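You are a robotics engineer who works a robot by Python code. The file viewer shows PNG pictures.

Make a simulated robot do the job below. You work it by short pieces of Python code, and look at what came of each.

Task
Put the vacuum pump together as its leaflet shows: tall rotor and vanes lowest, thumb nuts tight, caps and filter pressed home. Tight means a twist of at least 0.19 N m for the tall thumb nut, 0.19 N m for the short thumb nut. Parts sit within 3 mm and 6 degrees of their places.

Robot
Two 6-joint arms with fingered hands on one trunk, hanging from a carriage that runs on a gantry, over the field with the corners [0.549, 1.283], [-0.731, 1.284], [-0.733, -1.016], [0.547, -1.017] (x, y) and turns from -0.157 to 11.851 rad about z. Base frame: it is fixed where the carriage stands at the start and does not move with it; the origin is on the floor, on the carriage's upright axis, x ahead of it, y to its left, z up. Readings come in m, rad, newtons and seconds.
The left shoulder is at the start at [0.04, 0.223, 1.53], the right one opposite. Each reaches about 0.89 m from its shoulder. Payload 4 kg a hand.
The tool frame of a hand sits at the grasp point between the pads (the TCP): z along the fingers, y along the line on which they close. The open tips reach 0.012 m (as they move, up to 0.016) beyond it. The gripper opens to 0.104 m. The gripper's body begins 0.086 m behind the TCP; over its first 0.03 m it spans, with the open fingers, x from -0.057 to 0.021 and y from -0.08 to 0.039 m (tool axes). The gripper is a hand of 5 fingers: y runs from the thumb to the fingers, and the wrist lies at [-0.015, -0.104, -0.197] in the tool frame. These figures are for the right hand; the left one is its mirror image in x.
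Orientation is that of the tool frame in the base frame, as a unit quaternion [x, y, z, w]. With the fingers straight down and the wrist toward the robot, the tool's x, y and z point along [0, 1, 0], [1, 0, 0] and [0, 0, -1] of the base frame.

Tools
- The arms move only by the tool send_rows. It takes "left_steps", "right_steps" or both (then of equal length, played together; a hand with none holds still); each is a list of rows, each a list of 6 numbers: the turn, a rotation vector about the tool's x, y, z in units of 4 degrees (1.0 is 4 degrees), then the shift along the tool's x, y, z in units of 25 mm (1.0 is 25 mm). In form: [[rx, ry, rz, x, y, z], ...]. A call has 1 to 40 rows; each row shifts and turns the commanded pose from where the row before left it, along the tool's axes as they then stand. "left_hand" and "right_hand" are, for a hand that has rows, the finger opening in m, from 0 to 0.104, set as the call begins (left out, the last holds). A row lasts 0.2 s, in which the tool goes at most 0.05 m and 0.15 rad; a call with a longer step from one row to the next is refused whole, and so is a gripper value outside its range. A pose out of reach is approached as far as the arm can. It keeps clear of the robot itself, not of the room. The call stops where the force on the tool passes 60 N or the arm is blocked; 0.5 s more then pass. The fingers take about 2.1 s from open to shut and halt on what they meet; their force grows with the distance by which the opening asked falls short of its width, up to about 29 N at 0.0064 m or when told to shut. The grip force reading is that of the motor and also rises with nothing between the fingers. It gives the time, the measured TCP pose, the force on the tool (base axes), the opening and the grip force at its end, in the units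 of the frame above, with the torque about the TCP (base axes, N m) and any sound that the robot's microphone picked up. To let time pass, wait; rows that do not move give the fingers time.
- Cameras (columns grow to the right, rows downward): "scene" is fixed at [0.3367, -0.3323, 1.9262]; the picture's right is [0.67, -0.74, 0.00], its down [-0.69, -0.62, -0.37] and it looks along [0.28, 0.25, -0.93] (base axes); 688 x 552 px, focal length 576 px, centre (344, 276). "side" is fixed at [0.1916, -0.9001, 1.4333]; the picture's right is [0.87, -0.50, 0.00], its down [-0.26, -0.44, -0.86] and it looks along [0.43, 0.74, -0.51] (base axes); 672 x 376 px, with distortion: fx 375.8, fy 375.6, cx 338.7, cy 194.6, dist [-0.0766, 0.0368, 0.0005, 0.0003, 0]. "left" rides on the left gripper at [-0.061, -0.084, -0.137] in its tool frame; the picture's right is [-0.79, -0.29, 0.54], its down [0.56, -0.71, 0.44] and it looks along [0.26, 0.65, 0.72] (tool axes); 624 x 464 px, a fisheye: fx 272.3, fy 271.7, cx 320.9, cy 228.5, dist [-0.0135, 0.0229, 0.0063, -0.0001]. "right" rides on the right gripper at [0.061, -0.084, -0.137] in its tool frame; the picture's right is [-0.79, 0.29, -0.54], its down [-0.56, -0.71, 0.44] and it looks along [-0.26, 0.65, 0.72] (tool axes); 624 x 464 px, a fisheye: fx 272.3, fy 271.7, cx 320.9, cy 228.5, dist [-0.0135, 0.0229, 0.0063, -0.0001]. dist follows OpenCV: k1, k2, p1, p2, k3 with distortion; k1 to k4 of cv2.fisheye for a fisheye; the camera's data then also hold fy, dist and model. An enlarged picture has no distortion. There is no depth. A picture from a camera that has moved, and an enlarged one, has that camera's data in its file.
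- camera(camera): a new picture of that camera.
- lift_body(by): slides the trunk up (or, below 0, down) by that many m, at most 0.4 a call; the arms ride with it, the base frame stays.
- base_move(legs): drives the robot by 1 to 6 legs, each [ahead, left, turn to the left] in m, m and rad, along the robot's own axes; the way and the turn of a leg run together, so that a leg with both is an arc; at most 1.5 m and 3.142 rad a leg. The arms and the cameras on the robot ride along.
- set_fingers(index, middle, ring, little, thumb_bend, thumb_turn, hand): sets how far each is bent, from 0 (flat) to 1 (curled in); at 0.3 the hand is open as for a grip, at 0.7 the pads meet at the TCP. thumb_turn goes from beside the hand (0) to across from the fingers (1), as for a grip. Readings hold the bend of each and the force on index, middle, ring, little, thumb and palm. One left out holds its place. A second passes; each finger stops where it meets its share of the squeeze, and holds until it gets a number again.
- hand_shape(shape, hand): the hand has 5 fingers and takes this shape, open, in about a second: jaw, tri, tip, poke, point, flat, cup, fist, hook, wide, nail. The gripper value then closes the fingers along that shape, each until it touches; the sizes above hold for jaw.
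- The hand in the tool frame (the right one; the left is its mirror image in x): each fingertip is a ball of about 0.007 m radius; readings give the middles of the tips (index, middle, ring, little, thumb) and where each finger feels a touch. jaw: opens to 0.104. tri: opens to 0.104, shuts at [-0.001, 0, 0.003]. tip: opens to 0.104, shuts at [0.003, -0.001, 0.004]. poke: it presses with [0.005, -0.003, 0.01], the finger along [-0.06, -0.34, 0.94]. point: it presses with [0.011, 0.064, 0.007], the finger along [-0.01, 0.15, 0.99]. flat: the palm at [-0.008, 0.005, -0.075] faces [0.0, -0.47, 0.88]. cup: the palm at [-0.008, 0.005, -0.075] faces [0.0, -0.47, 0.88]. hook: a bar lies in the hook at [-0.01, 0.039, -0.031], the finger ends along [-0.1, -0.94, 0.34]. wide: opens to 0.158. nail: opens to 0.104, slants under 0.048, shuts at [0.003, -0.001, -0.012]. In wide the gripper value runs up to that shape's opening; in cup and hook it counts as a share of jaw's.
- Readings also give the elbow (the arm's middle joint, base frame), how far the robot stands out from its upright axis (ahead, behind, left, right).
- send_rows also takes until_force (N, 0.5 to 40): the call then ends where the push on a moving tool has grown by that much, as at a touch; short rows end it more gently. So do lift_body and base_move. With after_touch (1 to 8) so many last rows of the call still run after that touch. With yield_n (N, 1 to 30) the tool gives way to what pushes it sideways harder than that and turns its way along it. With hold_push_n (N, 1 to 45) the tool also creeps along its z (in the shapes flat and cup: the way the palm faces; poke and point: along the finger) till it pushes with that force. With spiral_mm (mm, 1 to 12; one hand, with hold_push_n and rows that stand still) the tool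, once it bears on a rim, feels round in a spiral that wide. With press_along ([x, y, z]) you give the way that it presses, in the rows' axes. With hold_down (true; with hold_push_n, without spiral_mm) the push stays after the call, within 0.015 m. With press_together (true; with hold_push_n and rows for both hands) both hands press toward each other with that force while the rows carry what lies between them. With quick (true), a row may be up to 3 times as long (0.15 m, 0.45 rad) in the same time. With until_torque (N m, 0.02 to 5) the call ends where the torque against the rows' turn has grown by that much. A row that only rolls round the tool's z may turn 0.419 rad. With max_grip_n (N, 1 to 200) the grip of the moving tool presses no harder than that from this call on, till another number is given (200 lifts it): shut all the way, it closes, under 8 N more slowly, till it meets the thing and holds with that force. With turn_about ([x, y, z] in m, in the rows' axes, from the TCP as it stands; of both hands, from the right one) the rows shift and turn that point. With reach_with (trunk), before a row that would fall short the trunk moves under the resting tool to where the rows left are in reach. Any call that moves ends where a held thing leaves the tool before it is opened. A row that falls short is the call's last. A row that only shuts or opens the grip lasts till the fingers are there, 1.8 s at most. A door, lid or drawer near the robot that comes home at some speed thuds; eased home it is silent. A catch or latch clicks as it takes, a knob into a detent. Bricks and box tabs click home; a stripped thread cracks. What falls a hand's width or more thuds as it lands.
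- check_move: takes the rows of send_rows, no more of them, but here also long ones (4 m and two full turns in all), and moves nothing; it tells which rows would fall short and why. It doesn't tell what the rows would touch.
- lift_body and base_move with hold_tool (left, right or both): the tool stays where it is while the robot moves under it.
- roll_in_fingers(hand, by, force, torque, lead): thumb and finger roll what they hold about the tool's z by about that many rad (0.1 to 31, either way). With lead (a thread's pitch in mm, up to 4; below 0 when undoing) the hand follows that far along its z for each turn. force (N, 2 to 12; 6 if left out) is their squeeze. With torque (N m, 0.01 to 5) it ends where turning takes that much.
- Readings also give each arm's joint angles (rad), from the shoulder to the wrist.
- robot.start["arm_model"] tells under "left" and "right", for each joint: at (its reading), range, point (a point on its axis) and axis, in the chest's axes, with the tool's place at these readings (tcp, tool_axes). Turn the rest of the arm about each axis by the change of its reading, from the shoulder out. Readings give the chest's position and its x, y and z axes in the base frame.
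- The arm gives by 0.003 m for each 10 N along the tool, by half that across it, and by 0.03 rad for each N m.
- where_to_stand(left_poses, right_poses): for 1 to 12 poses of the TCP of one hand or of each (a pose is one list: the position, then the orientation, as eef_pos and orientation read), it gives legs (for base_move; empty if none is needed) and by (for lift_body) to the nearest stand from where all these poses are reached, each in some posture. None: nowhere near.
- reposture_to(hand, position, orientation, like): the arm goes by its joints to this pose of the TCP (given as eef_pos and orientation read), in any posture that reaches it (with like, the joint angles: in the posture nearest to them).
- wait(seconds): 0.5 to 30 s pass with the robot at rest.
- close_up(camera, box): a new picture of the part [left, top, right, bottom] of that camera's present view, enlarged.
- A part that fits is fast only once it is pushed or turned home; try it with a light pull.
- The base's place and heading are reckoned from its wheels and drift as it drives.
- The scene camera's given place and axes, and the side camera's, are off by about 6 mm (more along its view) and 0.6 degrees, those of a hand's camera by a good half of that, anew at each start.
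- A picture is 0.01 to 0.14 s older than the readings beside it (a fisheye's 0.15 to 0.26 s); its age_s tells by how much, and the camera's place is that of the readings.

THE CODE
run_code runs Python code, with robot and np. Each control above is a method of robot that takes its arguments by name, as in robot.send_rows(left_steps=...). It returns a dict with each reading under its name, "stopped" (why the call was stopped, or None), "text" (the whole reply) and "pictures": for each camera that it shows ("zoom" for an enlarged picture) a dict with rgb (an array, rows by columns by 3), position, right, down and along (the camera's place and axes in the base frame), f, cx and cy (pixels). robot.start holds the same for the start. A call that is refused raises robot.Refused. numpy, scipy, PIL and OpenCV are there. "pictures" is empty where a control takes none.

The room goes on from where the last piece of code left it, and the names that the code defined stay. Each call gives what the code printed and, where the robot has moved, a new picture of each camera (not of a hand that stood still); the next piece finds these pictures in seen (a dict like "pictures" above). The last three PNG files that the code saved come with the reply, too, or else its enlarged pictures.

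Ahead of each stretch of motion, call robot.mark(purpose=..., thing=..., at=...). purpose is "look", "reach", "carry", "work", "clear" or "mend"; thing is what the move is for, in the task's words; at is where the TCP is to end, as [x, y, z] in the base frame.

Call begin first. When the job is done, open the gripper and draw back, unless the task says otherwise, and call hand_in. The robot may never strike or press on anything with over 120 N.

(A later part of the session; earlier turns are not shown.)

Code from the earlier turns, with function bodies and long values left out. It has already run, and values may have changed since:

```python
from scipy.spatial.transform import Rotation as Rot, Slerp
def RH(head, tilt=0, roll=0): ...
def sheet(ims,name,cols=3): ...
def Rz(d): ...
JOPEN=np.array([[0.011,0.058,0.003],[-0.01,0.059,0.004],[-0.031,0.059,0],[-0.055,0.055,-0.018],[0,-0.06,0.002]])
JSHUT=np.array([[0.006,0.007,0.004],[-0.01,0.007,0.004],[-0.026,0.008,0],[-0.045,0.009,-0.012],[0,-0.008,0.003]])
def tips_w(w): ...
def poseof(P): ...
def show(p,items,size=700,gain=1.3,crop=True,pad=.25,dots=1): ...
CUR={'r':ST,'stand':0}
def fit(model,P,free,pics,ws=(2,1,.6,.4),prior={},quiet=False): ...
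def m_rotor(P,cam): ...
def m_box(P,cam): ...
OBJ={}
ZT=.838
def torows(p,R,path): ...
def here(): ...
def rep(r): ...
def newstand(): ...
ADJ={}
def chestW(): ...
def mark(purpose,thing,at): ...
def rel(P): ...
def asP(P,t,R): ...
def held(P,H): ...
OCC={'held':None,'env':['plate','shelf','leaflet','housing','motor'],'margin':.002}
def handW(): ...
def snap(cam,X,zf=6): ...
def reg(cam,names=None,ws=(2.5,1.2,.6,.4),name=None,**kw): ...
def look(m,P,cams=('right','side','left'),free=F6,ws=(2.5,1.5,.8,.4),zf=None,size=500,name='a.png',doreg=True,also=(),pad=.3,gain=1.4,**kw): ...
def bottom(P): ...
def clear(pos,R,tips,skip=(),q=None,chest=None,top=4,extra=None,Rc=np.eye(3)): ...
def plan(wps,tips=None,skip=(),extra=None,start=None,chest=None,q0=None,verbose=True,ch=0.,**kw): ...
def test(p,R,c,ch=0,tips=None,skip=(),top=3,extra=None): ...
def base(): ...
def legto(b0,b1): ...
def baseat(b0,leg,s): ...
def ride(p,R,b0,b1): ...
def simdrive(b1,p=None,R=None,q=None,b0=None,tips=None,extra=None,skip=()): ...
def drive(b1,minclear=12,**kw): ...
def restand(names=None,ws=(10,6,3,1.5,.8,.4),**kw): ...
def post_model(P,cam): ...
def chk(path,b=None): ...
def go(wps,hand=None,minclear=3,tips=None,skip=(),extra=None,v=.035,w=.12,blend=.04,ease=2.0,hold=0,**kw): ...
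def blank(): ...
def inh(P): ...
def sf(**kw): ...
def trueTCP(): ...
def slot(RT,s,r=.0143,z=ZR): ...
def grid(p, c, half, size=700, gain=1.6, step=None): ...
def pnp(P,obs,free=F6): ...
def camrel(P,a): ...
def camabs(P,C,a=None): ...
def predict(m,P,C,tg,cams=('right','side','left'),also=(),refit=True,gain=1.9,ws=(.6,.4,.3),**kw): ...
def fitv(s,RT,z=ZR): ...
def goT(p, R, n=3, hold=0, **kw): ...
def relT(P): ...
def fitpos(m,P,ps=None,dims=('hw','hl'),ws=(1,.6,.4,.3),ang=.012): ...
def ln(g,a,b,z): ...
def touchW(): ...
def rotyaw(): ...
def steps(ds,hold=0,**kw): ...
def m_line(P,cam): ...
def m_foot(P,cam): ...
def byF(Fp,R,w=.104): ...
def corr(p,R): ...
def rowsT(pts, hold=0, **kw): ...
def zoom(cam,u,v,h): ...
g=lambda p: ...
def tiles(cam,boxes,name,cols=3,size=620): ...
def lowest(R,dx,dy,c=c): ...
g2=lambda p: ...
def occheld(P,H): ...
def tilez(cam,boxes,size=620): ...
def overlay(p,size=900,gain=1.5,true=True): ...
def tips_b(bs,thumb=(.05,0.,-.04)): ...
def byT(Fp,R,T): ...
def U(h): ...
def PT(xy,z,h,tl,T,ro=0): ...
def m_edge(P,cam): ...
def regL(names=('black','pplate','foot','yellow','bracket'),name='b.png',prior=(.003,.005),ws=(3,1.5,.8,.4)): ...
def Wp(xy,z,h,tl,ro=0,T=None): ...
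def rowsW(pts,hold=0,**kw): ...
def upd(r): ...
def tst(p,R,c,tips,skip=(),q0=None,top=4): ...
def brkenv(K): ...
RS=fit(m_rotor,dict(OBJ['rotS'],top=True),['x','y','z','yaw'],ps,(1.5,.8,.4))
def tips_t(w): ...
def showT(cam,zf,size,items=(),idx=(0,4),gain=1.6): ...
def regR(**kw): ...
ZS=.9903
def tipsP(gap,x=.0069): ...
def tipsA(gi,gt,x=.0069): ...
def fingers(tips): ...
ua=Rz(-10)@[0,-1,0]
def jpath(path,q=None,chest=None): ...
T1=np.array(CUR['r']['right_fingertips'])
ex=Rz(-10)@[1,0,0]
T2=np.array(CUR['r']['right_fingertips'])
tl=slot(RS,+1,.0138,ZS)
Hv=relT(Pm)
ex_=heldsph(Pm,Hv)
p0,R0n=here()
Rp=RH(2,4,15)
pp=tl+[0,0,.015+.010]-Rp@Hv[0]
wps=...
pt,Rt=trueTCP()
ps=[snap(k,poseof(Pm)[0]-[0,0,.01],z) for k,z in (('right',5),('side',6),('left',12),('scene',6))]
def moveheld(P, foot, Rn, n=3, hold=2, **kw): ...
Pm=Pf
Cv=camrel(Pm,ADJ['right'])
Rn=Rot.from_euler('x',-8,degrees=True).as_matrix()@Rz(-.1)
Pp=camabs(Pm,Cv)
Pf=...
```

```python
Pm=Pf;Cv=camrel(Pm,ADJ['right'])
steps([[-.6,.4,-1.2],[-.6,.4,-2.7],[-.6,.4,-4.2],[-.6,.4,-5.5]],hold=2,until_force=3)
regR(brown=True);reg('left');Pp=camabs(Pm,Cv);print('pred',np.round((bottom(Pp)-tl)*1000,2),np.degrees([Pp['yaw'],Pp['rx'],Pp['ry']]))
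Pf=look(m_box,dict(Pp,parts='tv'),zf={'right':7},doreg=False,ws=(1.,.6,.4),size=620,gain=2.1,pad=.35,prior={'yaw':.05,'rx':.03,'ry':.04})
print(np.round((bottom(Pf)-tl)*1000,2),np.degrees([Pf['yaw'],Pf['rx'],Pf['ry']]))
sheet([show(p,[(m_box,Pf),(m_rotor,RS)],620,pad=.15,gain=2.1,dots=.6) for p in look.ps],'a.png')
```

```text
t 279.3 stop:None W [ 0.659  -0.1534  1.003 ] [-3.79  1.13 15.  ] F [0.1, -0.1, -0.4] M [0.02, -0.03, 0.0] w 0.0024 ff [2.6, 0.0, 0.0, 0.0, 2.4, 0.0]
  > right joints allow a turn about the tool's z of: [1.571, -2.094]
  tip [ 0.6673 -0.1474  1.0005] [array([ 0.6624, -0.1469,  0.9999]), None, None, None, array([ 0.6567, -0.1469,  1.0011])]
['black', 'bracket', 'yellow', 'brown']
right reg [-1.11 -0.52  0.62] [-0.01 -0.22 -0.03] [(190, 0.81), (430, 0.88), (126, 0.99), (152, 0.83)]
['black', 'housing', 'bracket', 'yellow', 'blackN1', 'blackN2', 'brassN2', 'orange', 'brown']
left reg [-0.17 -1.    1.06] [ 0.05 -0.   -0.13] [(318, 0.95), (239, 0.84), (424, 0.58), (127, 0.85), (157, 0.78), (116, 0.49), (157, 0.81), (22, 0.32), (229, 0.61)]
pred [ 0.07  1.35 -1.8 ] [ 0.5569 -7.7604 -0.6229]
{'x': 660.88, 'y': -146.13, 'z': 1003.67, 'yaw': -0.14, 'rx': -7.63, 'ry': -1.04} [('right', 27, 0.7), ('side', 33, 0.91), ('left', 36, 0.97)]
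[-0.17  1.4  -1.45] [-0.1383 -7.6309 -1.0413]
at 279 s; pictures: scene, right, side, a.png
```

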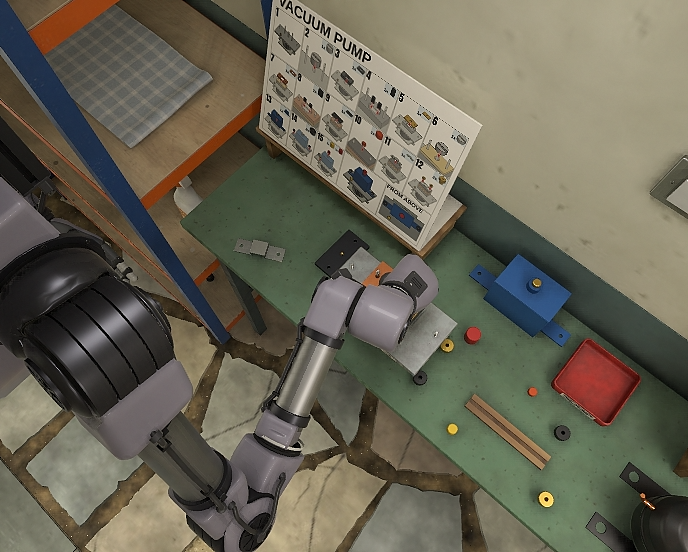

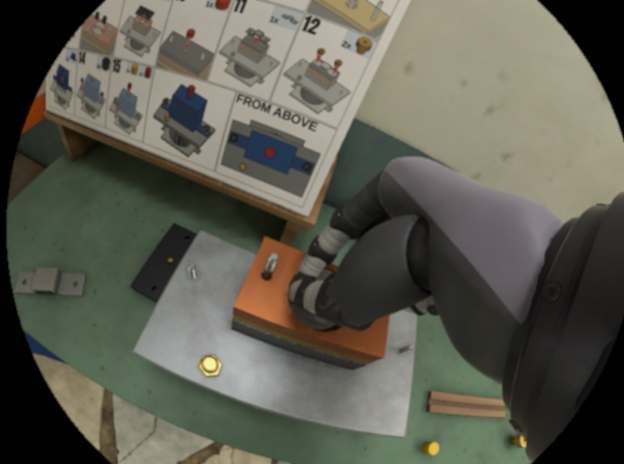

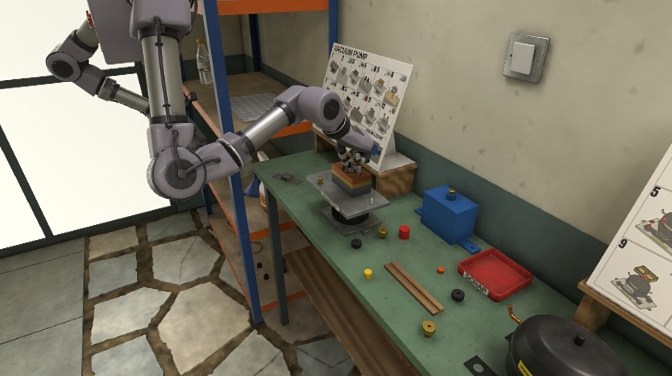

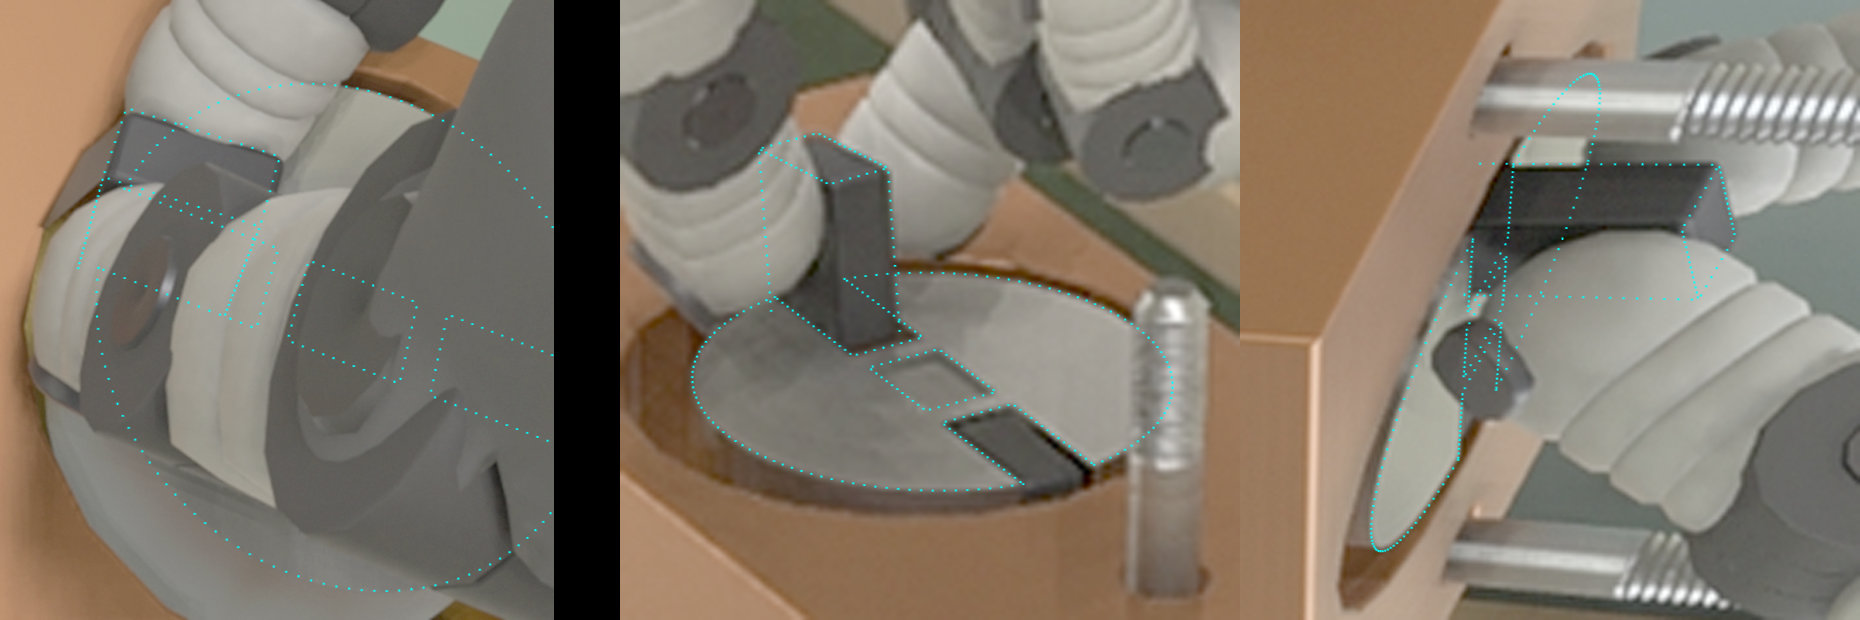

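```python
steps([[.1,-1.3,-1.2]],hold=1,until_force=3)
r=sf(index=.665,thumb_bend=.67)
OCC['held']=None
Pv=dict(Pm,x=tl[0],y=tl[1],z=ZS-.0158+.015,yaw=0,rx=0,ry=0,parts='t')
ps=[snap(k,tl,z) for k,z in (('right',6),('side',6),('left',12))]
sheet([show(p,[(m_box,Pv),(m_rotor,RS)],600,pad=.2,gain=1.9,dots=.6) for p in ps],'a.png')
```

```text
t 280.6 stop:stopped in row 2 (right hand): the force on the tool changed by as much as was asked; the commanded pose now lies on the row's line, as far along as the tool got W [ 0.6604 -0.1544  1.0029] [-3.77  0.97 15.  ] F [0.4, 0.8, 0.5] M [0.02, 0.03, -0.02] w 0.0027 ff [2.0, 0.0, 0.0, 0.0, 2.9, 0.1]
  > right joints allow a turn about the tool's z of: [1.571, -2.094]
  > stopped in row 2 (right hand): the force on the tool changed by as much as was asked; the commanded pose now lies on the row's line, as far along as the tool got
  tip [ 0.6697 -0.1479  1.0009] [array([ 0.6632, -0.1481,  1.0019]), None, None, None, array([ 0.655 , -0.1475,  0.9987])]
t 281.8 stop:None W [ 0.6603 -0.1542  1.0025] [-3.79  1.13 15.  ] F [-0.5, 0.1, 0.2] M [-0.01, -0.01, -0.01] w 0.0113 ff [0.0, 0.0, 0.0, 0.1, 0.2, 0.0]
  tips [[0.007, 0.0131, 0.004], [-0.0096, -0.0037, -0.0476], [-0.0261, -0.0074, -0.055], [-0.0416, -0.0107, -0.0625], [0.0067, -0.0132, 0.0024]] [0.66, 0.93, 0.95, 0.96, 0.66, 0.97] None
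at 282 s; pictures: scene, right, side, a.png
```

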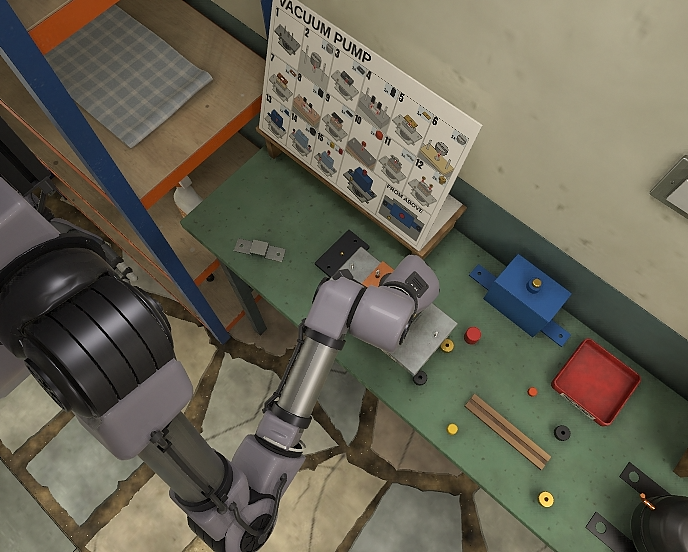

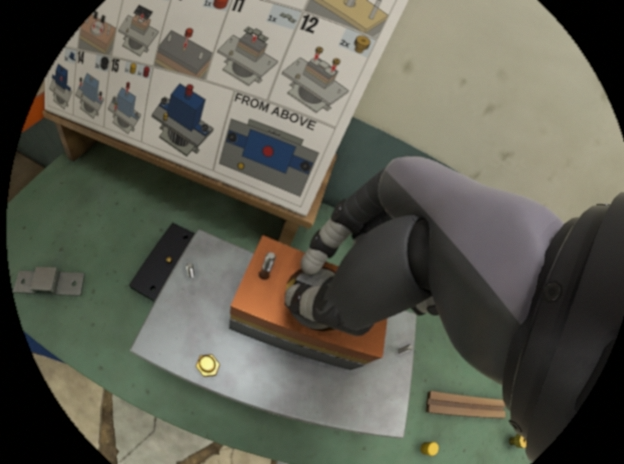

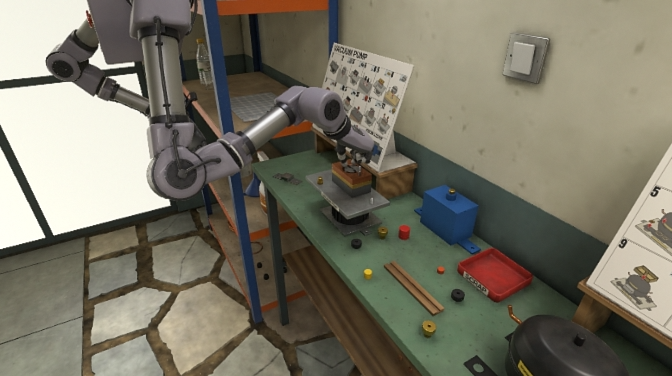

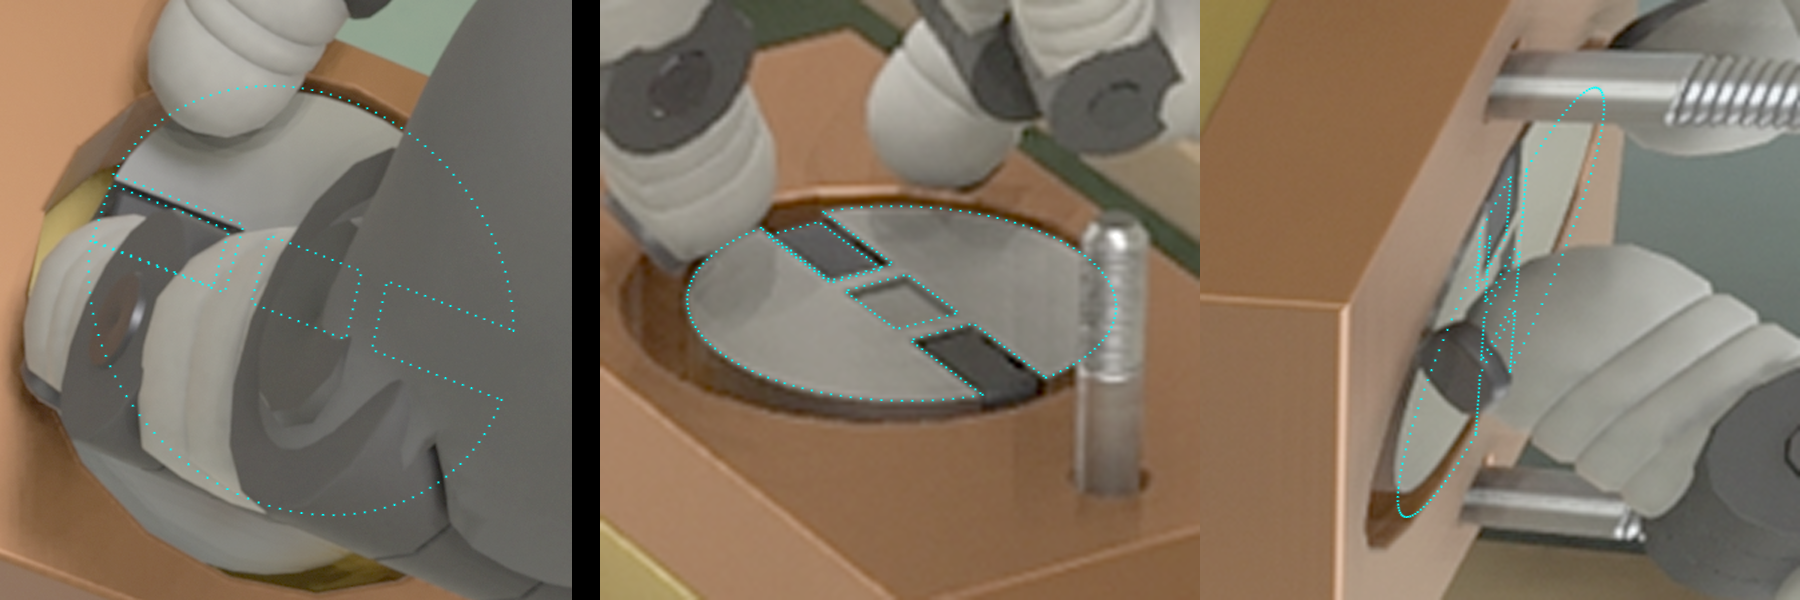

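```python
B=OBJ['black'];cz=chestW()[0][2]
print(JOPEN,JSHUT)
for hd in(-91.3,):
  for ro in(5,8):
    for dy,w in((0,.075),(.008,.09),(.015,.104)):
      for dx in(0,-.006):
        R=RH(hd,0,ro);p=np.array([B['x']+dx,B['y']+dy,ZT+.011])
        print(ro,dy,dx,clear(p,R,tips_w(w),skip=('table',),top=4))
R=RH(-91.3,0,5);p=np.array([B['x'],B['y']+.012,ZT+.011])
for bx,by in((.15,.36),(.15,.40),(.15,.44),(.19,.36),(.19,.40)):
    print(bx,by,tst(p,R,np.array([bx,by,cz]),tips_w(.1),skip=('table',),q0=np.array([.0,0,0,1.7,-.5,-1.,1.2]),top=5))
```

```text
[[ 0.011  0.058  0.003]
 [-0.01   0.059  0.004]
 [-0.031  0.059  0.   ]
 [-0.055  0.055 -0.018]
 [ 0.    -0.06   0.002]] [[ 0.006  0.007  0.004]
 [-0.01   0.007  0.004]
 [-0.026  0.008  0.   ]
 [-0.045  0.009 -0.012]
 [ 0.    -0.008  0.003]]
5 0 0 [(6.1, 'plate', 'm'), (8.0, 'black', 'i'), (11.9, 'leaflet', 'cam'), (13.0, 'tabs', 'r')]
5 0 -0.006 [(6.1, 'plate', 'm'), (8.1, 'black', 'i'), (13.0, 'tabs', 'r'), (17.6, 'leaflet', 'cam')]
5 0.008 0 [(7.3, 'black', 'i'), (11.9, 'leaflet', 'cam'), (12.0, 'plate', 'm'), (14.4, 'tabs', 'r')]
5 0.008 -0.006 [(7.5, 'black', 'i'), (12.0, 'plate', 'm'), (14.4, 'tabs', 'r'), (17.6, 'leaflet', 'cam')]
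5 0.015 0 [(7.0, 'black', 'i'), (11.9, 'leaflet', 'cam'), (14.8, 'tabs', 'r'), (17.3, 'plate', 'm')]
5 0.015 -0.006 [(7.1, 'black', 'i'), (14.8, 'tabs', 'r'), (17.3, 'plate', 'm'), (17.6, 'leaflet', 'cam')]
8 0 0 [(6.9, 'plate', 'm'), (8.0, 'black', 'i'), (12.4, 'tabs', 'r'), (20.5, 'leaflet', 'cam')]
8 0 -0.006 [(6.9, 'plate', 'm'), (8.1, 'black', 'i'), (12.4, 'tabs', 'r'), (21.5, 'sL', 'm')]
8 0.008 0 [(7.3, 'black', 'i'), (12.6, 'plate', 'm'), (14.1, 'tabs', 'r'), (20.5, 'leaflet', 'cam')]
8 0.008 -0.006 [(7.5, 'black', 'i'), (12.6, 'plate', 'm'), (14.1, 'tabs', 'r'), (26.2, 'leaflet', 'cam')]
8 0.015 0 [(7.2, 'black', 'i'), (14.8, 'tabs', 'r'), (18.0, 'plate', 'm'), (20.5, 'leaflet', 'cam')]
8 0.015 -0.006 [(7.3, 'black', 'i'), (14.8, 'tabs', 'r'), (18.0, 'plate', 'm'), (26.2, 'leaflet', 'cam')]
0.15 0.36 (np.float64(0.0), array([ 0.46, -0.04,  0.81, -0.72, -1.3 ,  1.85]), [(8.2, 'black', 'i'), (11.9, 'leaflet', 'cam'), (13.8, 'tabs', 'r'), (15.4, 'plate', 'm'), (30.4, 'sL', 'r')])
0.15 0.4 (np.float64(0.0), array([ 0.47,  0.03,  0.8 , -0.66, -1.26,  1.82]), [(8.2, 'black', 'i'), (11.9, 'leaflet', 'cam'), (13.8, 'tabs', 'r'), (15.4, 'plate', 'm'), (30.4, 'sL', 'r')])
0.15 0.44 (np.float64(0.0), array([ 0.48,  0.1 ,  0.76, -0.6 , -1.22,  1.79]), [(8.2, 'black', 'i'), (11.9, 'leaflet', 'cam'), (13.8, 'tabs', 'r'), (15.4, 'plate', 'm'), (30.4, 'sL', 'r')])
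0.19 0.36 (np.float64(0.0), array([ 0.31, -0.04,  1.04, -0.71, -1.35,  1.8 ]), [(8.2, 'black', 'i'), (11.9, 'leaflet', 'cam'), (13.8, 'tabs', 'r'), (15.4, 'plate', 'm'), (30.4, 'sL', 'r')])
0.19 0.4 (np.float64(0.0), array([ 0.32,  0.03,  1.03, -0.64, -1.33,  1.77]), [(8.2, 'black', 'i'), (11.9, 'leaflet', 'cam'), (13.8, 'tabs', 'r'), (15.4, 'plate', 'm'), (30.4, 'sL', 'r')])
at 282 s; pictures: none, as the robot has not moved
```

```python
p0,R0n=here()
pu=np.array([.655,-.15,1.075]);Ru=RH(-15,0,5)
mark('clear','short vane',pu)
go([(p0+[0,0,.03],R0n),(pu,Ru)],skip=('stack',),hold=1)
r=upd(robot.hand_shape(shape='jaw',hand='right'));rep(r)
regR(brown=True)
Pv2=dict(Pv,y=slot(RS,-1,.0138,ZS)[1])
ps=[snap(k,[.6613,-.1633,.99],z) for k,z in (('right',4),('side',6),('scene',6))]
A=fit(m_box,dict(Pv),['x','y','z'],ps,ws=(1.5,1,.6),prior={'z':.001});Bv=fit(m_box,dict(Pv2),['x','y','z'],ps,ws=(1.5,1,.6),prior={'z':.001})
print((A['y']-RS['y'])*1000,(Bv['y']-RS['y'])*1000)
sheet([show(p,[(m_box,A),(m_box,Bv),(m_rotor,RS)],620,pad=.25,gain=1.7,dots=.5) for p in ps],'a.png')
```

```text
6 rows ikerr 0.0000 margins [0.87 0.51 0.12 2.41 0.34 2.5 ] |j6|>1.20 qend [-0.08  0.1   2.39 -0.01 -1.67  0.33] 
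   [(12.7, 'studR', 'r', 0.0), (15.8, 'studL', 't', 0.0), (62.1, 'plate', 'i', 0.0), (68.6, 'inlet', 't', 0.0), (70.4, 'motor', 'i', 0.0), (88.8, 'sL', 't', 0.0)]
t 283.5 stop:None W [ 0.6531 -0.1497  1.0767] [-15.    -0.11   5.14] F [-0.5, 0.2, 0.2] M [0.01, -0.01, 0.01] w 0.0108 ff [0.0, 0.0, 0.0, 0.0, 0.0, 0.0]
  > right joints allow a turn about the tool's z of: [0.524, -2.094]
  miss mm [-1.85  0.35  1.7 ] deg [0.16 0.07 0.  ]
t 284.4 stop:None W [ 0.6531 -0.1496  1.0765] [-14.99  -0.2    5.21] F [0.4, -0.4, 0.2] M [0.0, 0.01, 0.01] w 0.0938 ff [0.0, 0.0, 0.0, 0.0, 0.0, 0.0]
['black', 'bracket', 'yellow', 'blackN2', 'brown']
right reg [0.62 0.38 1.38] [-0.1  -0.12 -0.07] [(313, 0.85), (346, 0.75), (126, 0.99), (84, 0.88), (184, 0.74)]
{'x': 661.73, 'y': -150.38, 'z': 990.22} [('right', 42, 0.95), ('side', 42, 0.64), ('scene', 0, 0)]
{'x': 661.55, 'y': -176.3, 'z': 990.37} [('right', 41, 0.85), ('side', 42, 0.5), ('scene', 42, 0.55)]
12.935192093374154 -12.980712358613394
at 286 s; pictures: scene, right, side, a.png
```

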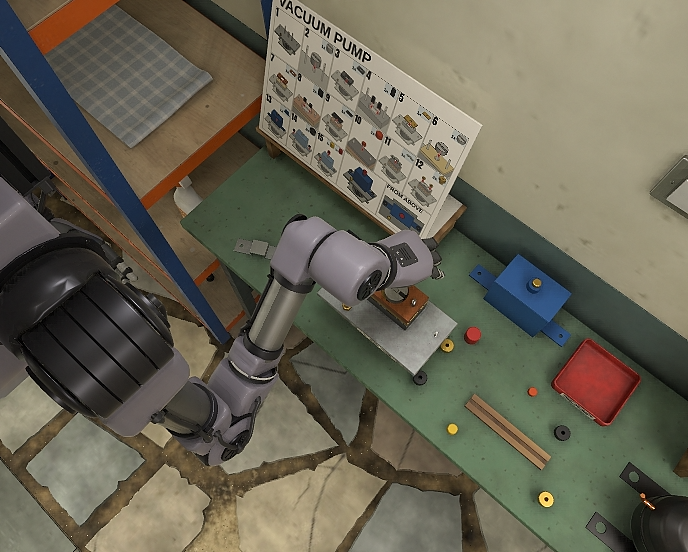

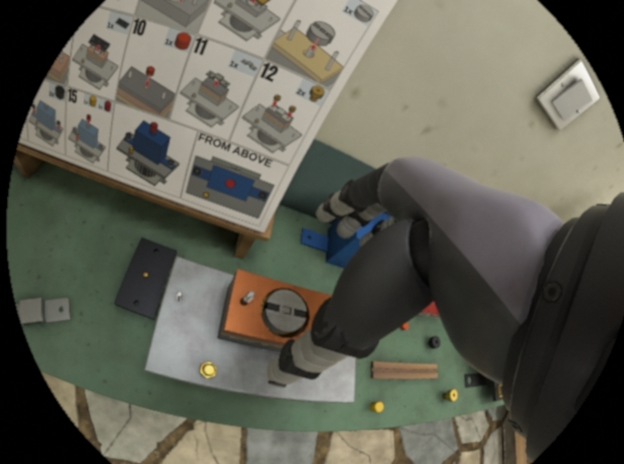

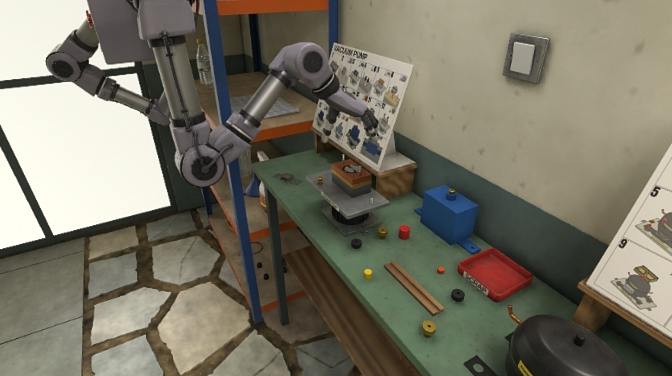

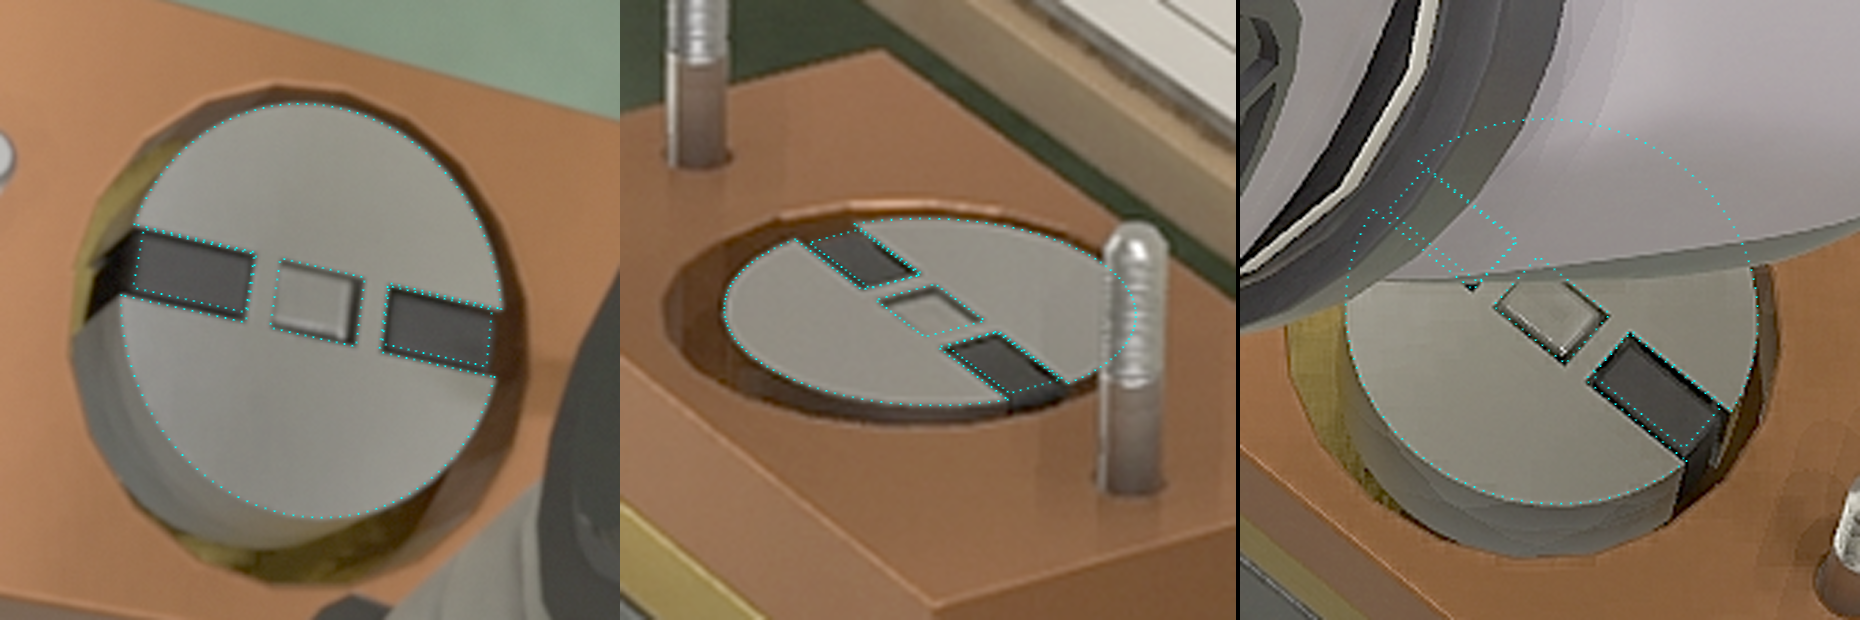

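```python
mark('reach','black cover plate',[.578,.064,1.076])
drive((.18,.36,0))
ADJ.pop('left',None)
restand(['pump','black','bracket','brown','yellow','housing'],name='b.png')
print(base(),here())
Rg=RH(np.degrees(B['yaw'])-180,0,5);pg=np.array([B['x']-.002,B['y']+.008,ZT+.011])
pre=pg+[-.004,.014,.03]
wps=[(np.array([.645,.065,.985]),RH(-62,0,5)),(pre+[-.01,.02,.03],Rg),(pre,Rg)]
path=plan(wps,tips=tips_w(.094));print(chk(path));jpath(path)
```

```text
drive [-0.075  0.215 -0.002] [(48.7, 'studL', 'r', 0.33), (51.5, 'post_L', 'left', 0.0), (56.4, 'rack1_L', 'left', 0.0), (59.0, 'studR', 'r', 0.0), (74.7, 'stack', 'r', 0.08)]
t 291.8 stop:stopped in leg 1: the robot was blocked (the scanner: something stands in the base's way); the commanded pose is now the measured one W [ 0.6129 -0.0284  1.0769] [-15.08  -0.2    5.21] F [0.3, 0.2, -0.3] M [0.03, -0.01, 0.03] w 0.0965 ff [0.0, 0.0, 0.0, 0.0, 0.1, 0.2]
  > stops so far: 1
  > stopped in leg 1: the robot was blocked (the scanner: something stands in the base's way); the commanded pose is now the measured one
  base [0.2119 0.2656 0.0301]
['black', 'bracket', 'yellow']
right reg [ 0.63  1.82 -0.45] [-0.13 -0.14 -0.07] [(314, 0.7), (440, 0.76), (126, 0.98)]
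stand [ 0.1801  1.2062 -0.0333] dz -1.0972730130198727
[ 0.2125  0.2682 -0.0447] (array([ 0.6131, -0.0264,  1.0769]), array([[ 0.2607,  0.9652,  0.0204],
       [ 0.9611, -0.2615,  0.0885],
       [ 0.0908, -0.0035, -0.9959]]))
15 rows ikerr 0.0218 margins [1.09 0.   0.13 1.84 0.33 1.21] |j6|>1.39 qend [ 0.21 -0.27  1.22 -0.92 -1.47  1.79] 
   [(4.2, 'plate', 'm', 0.98), (19.7, 'black', 'm', 0.98), (21.3, 'sL', 'r', 0.98), (26.8, 'leaflet', 'cam', 0.98), (29.1, 'table', 'm', 0.98), (37.8, 'tabs', 'm', 0.98)]
right hand would fall short: row 4, 5, 6, 7, 8, 9, 10, 11, 12, 13 (row 4: the arm would meet the robot's body; short by 0.019 m and 0.105 rad; another posture of the arm reaches the last pose; with reach_with the robot looks for a place from which the rows are in reach)
[ 0.614 -0.023  1.074] [-17.  -0.   5.] [-0.06  0.05  2.38 -0.06 -1.68  0.32] 0.0
[ 0.617 -0.014  1.064] [-22.  -0.   5.] [-0.06 -0.07  2.34 -0.21 -1.64  0.3 ] 0.0
[ 0.622 -0.001  1.052] [-28.  -0.   5.] [-0.05 -0.2   2.27 -0.38 -1.56  0.32] 0.0
[0.626 0.011 1.039] [-34.  -0.   5.] [-0.06 -0.31  2.2  -0.53 -1.48  0.38] 0.0
[0.631 0.024 1.026] [-41.  -0.   5.] [-0.06 -0.4   2.12 -0.66 -1.4   0.49] 0.0
[0.635 0.036 1.014] [-47.  -0.   5.] [-0.04 -0.4   2.04 -0.72 -1.4   0.63] 0.0097
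[0.64  0.047 1.001] [-54.  -0.   5.] [-0.02 -0.4   1.95 -0.77 -1.4   0.77] 0.0181
[0.645 0.054 0.987] [-60.  -0.   5.] [ 0.01 -0.4   1.86 -0.83 -1.41  0.93] 0.0218
[0.652 0.056 0.973] [-67.  -0.   5.] [ 0.03 -0.4   1.75 -0.89 -1.42  1.1 ] 0.0205
[0.659 0.054 0.957] [-73.  -0.   5.] [ 0.06 -0.4   1.65 -0.96 -1.43  1.27] 0.0135
[0.667 0.048 0.94 ] [-79.  -0.   5.] [ 0.08 -0.4   1.55 -1.02 -1.45  1.44] 0.0017
[0.675 0.042 0.923] [-86.  -0.   5.] [ 0.13 -0.37  1.44 -1.01 -1.49  1.6 ] 0.0
[0.683 0.034 0.905] [-91.   0.   5.] [ 0.18 -0.33  1.33 -0.97 -1.52  1.73] 0.0
[0.69  0.021 0.886] [-91.   0.   5.] [ 0.21 -0.28  1.25 -0.93 -1.49  1.77] 0.0
[0.692 0.017 0.879] [-91.   0.   5.] [ 0.21 -0.27  1.22 -0.92 -1.47  1.79] 0.0
at 294 s; pictures: scene, right, left, side, b.png
```

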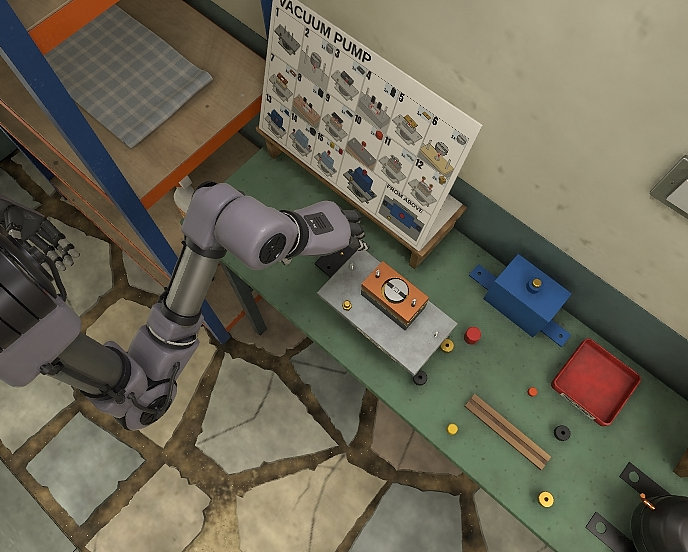

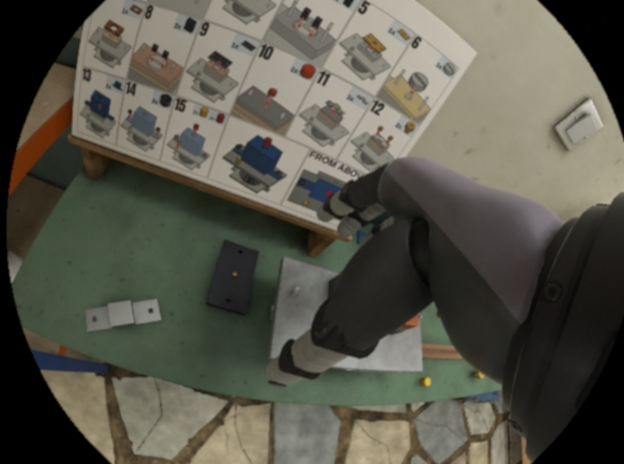

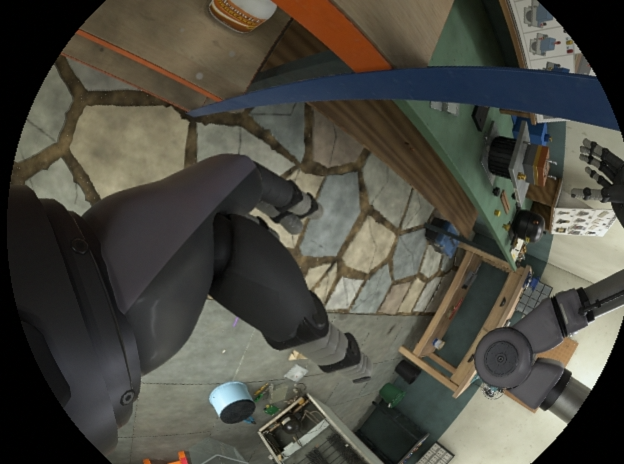

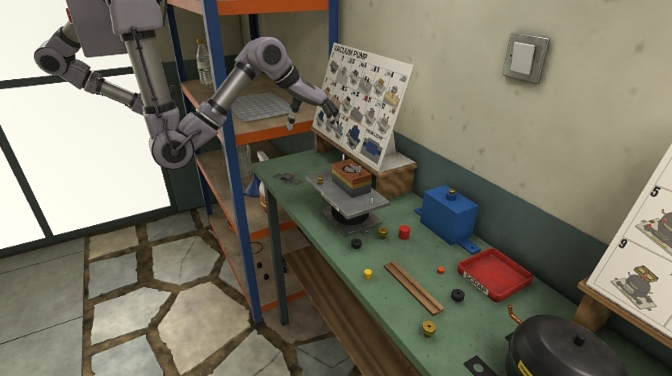

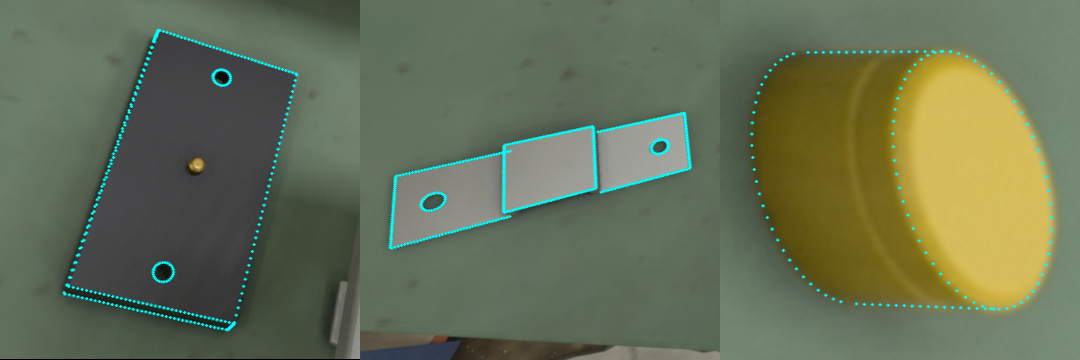

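```python
print(CUR['r']['stands out'] if 'stands out' in CUR['r'] else [k for k in CUR['r']])
q=np.array(CUR['r']['right_joint angles'])
for b1 in((.16,.38,0),(.16,.41,0),(.15,.44,0)):
    leg,pp_,RR_=simdrive(b1)
    wps=[(np.array([.64,.075,.975]),RH(-62,0,5)),(pre+[-.008,.016,.025],Rg),(pre,Rg)]
    path=plan(wps,tips=tips_w(.094),start=(pp_,RR_),chest=[b1[0],b1[1],cz],q0=q);print(chk(path,np.array(b1)))
```

```text
[0.472, 0.275, 0.431, 0.372]
drive [-0.053  0.112  0.001] [(67.1, 'studL', 'r', 0.0), (84.7, 'stack', 'r', 0.0), (89.4, 'rack1_L', 'left', 0.0), (105.2, 'post_L', 'left', 0.0), (110.8, 'sL', 'r', 0.04)]
14 rows ikerr 0.0000 margins [1.08 0.26 0.14 2.14 0.34 1.26] |j6|>1.40 qend [ 0.38 -0.03  1.04 -0.69 -1.4   1.75] 
   [(4.2, 'plate', 'm', 0.97), (19.7, 'black', 'm', 0.97), (21.3, 'sL', 'r', 0.97), (26.8, 'leaflet', 'cam', 0.97), (29.1, 'table', 'm', 0.97), (37.8, 'tabs', 'm', 0.97)]
every row is in reach
drive [-0.053  0.142  0.001] [(67.1, 'studL', 'r', 0.0), (84.7, 'stack', 'r', 0.0), (89.4, 'rack1_L', 'left', 0.0), (105.2, 'post_L', 'left', 0.0), (110.8, 'sL', 'r', 0.04)]
14 rows ikerr 0.0000 margins [1.08 0.34 0.14 2.21 0.34 1.28] |j6|>1.38 qend [ 0.38  0.03  1.03 -0.63 -1.38  1.73] 
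   [(4.2, 'plate', 'm', 0.97), (19.7, 'black', 'm', 0.97), (21.3, 'sL', 'r', 0.97), (26.8, 'leaflet', 'cam', 0.97), (29.1, 'table', 'm', 0.97), (37.8, 'tabs', 'm', 0.97)]
every row is in reach
drive [-0.063  0.172  0.001] [(67.1, 'studL', 'r', 0.0), (82.0, 'post', 'arm', 1.0), (83.3, 'rack2', 'arm', 1.0), (84.7, 'stack', 'r', 0.0), (89.4, 'rack1_L', 'left', 0.0)]
14 rows ikerr 0.0000 margins [1.08 0.43 0.14 2.26 0.34 1.29] |j6|>1.34 qend [ 0.43  0.08  0.96 -0.59 -1.34  1.72] 
   [(4.2, 'plate', 'm', 0.97), (19.7, 'black', 'm', 0.97), (21.3, 'sL', 'r', 0.97), (26.8, 'leaflet', 'cam', 0.97), (29.1, 'table', 'm', 0.97), (37.8, 'tabs', 'm', 0.97)]
every row is in reach
at 300 s; pictures: scene, side
```

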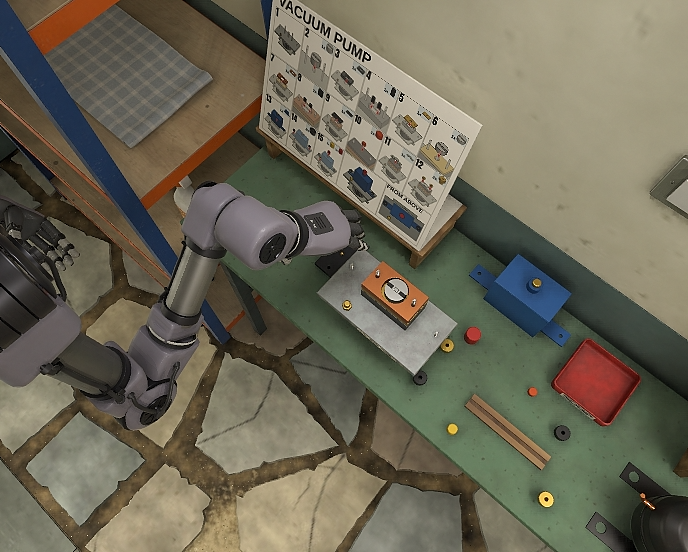

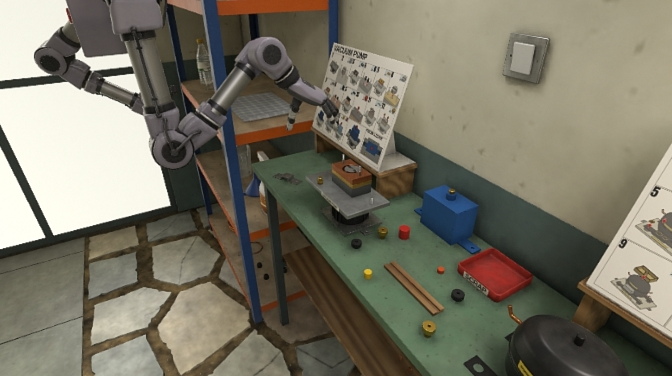

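```python
mark('reach','black cover plate',[.56,.105,1.076])
drive((.16,.40,0))
restand(['black','bracket','yellow','brown','pump','housing'])
print(base())
pre=pg+[-.002,.022,.022]
wps=[(np.array([.635,.08,.975]),RH(-62,0,5)),(pre+[-.008,.018,.025],Rg),(pre,Rg)]
mark('reach','black cover plate',pre)
go(wps,hand=.09,tips=tips_w(.094),minclear=8,hold=2,w=.14)
regL(('black','foot','pplate','bracket'))
T1=np.array(CUR['r']['right_fingertips']);print(T1)
```

```text
drive [-0.053  0.132  0.001] [(67.1, 'studL', 'r', 0.0), (84.7, 'stack', 'r', 0.0), (89.4, 'rack1_L', 'left', 0.0), (105.2, 'post_L', 'left', 0.0), (110.8, 'sL', 'r', 0.04)]
t 301.5 stop:stopped in leg 1: the robot was blocked (the scanner: something stands in the base's way); the commanded pose is now the measured one W [ 0.6131 -0.0264  1.0769] [-15.16  -0.2    5.21] F [-0.7, -0.4, -0.1] M [0.01, -0.01, 0.0] w 0.0965 ff [0.0, 0.0, 0.0, 0.1, 0.0, 0.0]
  > stops so far: 2
  > stopped in leg 1: the robot was blocked (the scanner: something stands in the base's way); the commanded pose is now the measured one
  base [ 0.2125  0.2682 -0.0447]
['black', 'bracket', 'yellow']
right reg [ 0.02  0.03 -0.66] [-0.17 -0.2  -0.  ] [(314, 0.69), (440, 0.74), (126, 0.98)]
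stand [ 0.0019  1.4184 -0.0354] dz -1.185532987587834
[ 0.2124  0.2684 -0.0469]
13 rows ikerr 0.0326 margins [1.07 0.   0.13 1.83 0.33 1.18] |j6|>1.39 qend [ 0.22 -0.28  1.18 -0.93 -1.46  1.82] 
   [(11.5, 'black', 'm', 0.98), (15.3, 'plate', 'm', 0.98), (21.1, 'table', 'm', 0.98), (22.5, 'leaflet', 'cam', 0.98), (31.5, 'sL', 'r', 0.98), (40.3, 'tabs', 'r', 0.98)]
Traceback (most recent call last):
  File "code216", line 8, in <module>
    go(wps,hand=.09,tips=tips_w(.094),minclear=8,hold=2,w=.14)
    ~~^^^^^^^^^^^^^^^^^^^^^^^^^^^^^^^^^^^^^^^^^^^^^^^^^^^^^^^^
  File "code45", line 3, in go
    assert plan.worst>=minclear and plan.err<.002,'not clear'
           ^^^^^^^^^^^^^^^^^^^^^^^^^^^^^^^^^^^^^^
AssertionError: not clear
at 302 s; pictures: scene, side, 1611_zoom.png, 1612_zoom.png, 1613_zoom.png
```

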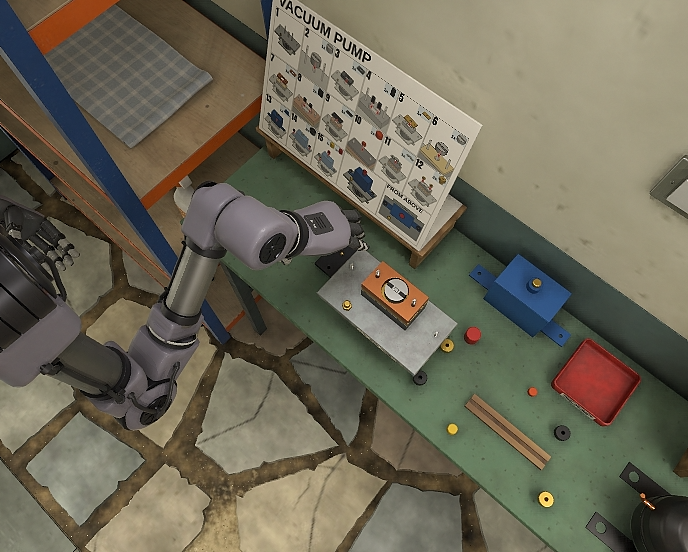

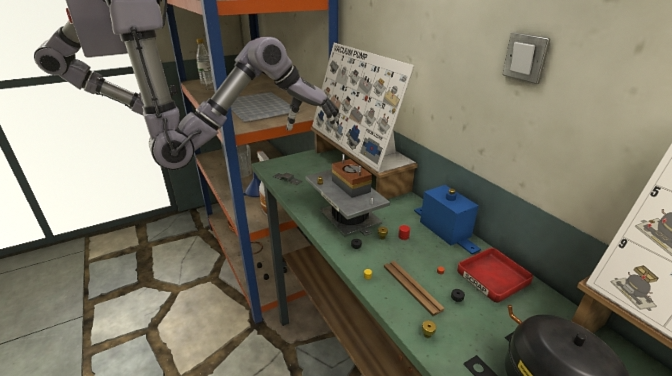

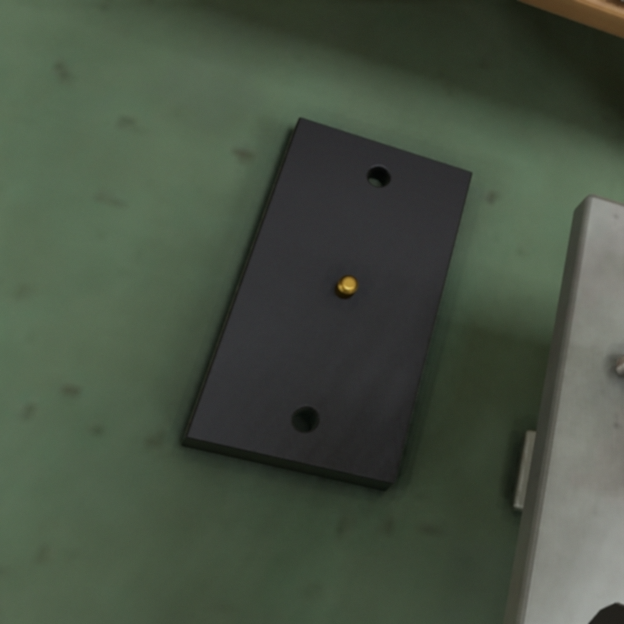

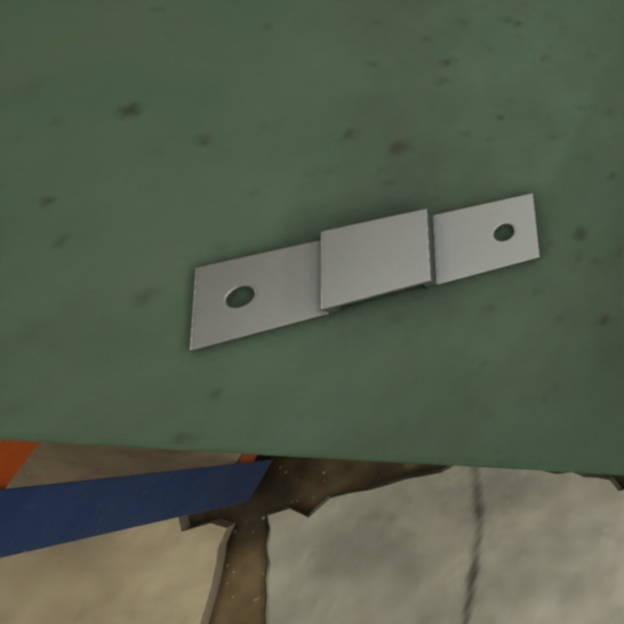

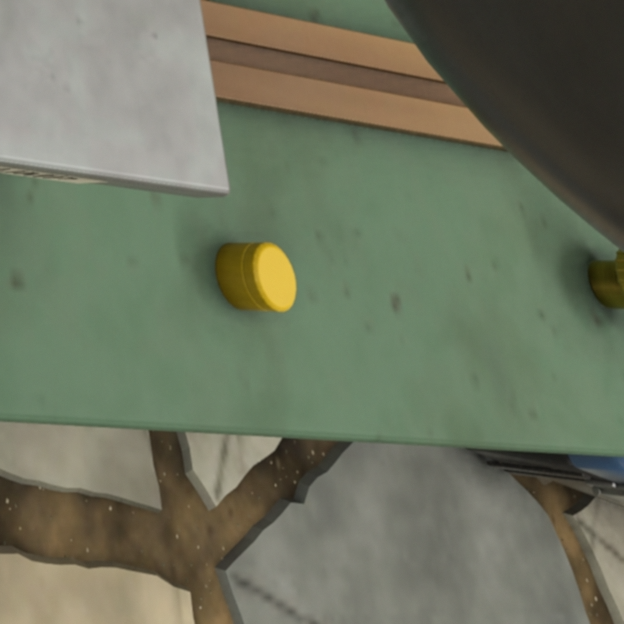

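```python
simdrive((.147,.285,0))
r=upd(robot.base_move(legs=[[-.066,.015,0.],[0.,.118,0.]]));newstand();rep(r);print(base())
restand(['black','bracket','yellow','brown','pump','housing']);print(base())
path=plan(wps,tips=tips_w(.094),w=.14);print(chk(path))
```

```text
drive [-0.065  0.017  0.001] [(67.2, 'studL', 'r', 0.0), (84.8, 'stack', 'r', 0.0), (89.6, 'rack1_L', 'left', 0.0), (105.3, 'post_L', 'left', 0.0), (110.8, 'sL', 'r', 0.04)]
t 306.1 stop:None W [0.5455 0.1085 1.0769] [-15.07  -0.2    5.21] F [0.6, 0.4, -1.2] M [-0.01, 0.02, -0.01] w 0.0965 ff [0.0, 0.1, 0.1, 0.0, 0.0, 0.1]
  > stops so far: 2
[0.1442 0.4045 0.0391]
['black', 'bracket']
right reg [-0.81 -8.47  3.75] [ 1.16 -0.2   0.33] [(269, 0.69), (439, 0.86)]
stand [ 1.5324 -2.2578  0.2922] dz 0.41708377435467625
[0.1425 0.398  0.3667]
13 rows ikerr 0.0000 margins [1.09 0.3  0.14 2.17 0.34 1.22] |j6|>1.35 qend [ 0.45 -0.    0.91 -0.67 -1.35  1.78] 
   [(11.5, 'black', 'm', 0.98), (15.3, 'plate', 'm', 0.98), (21.1, 'table', 'm', 0.98), (22.5, 'leaflet', 'cam', 0.98), (31.5, 'sL', 'r', 0.98), (40.3, 'tabs', 'r', 0.98)]
every row is in reach
at 308 s; pictures: scene, right, left, side, 1616_zoom.png, 1617_zoom.png
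```

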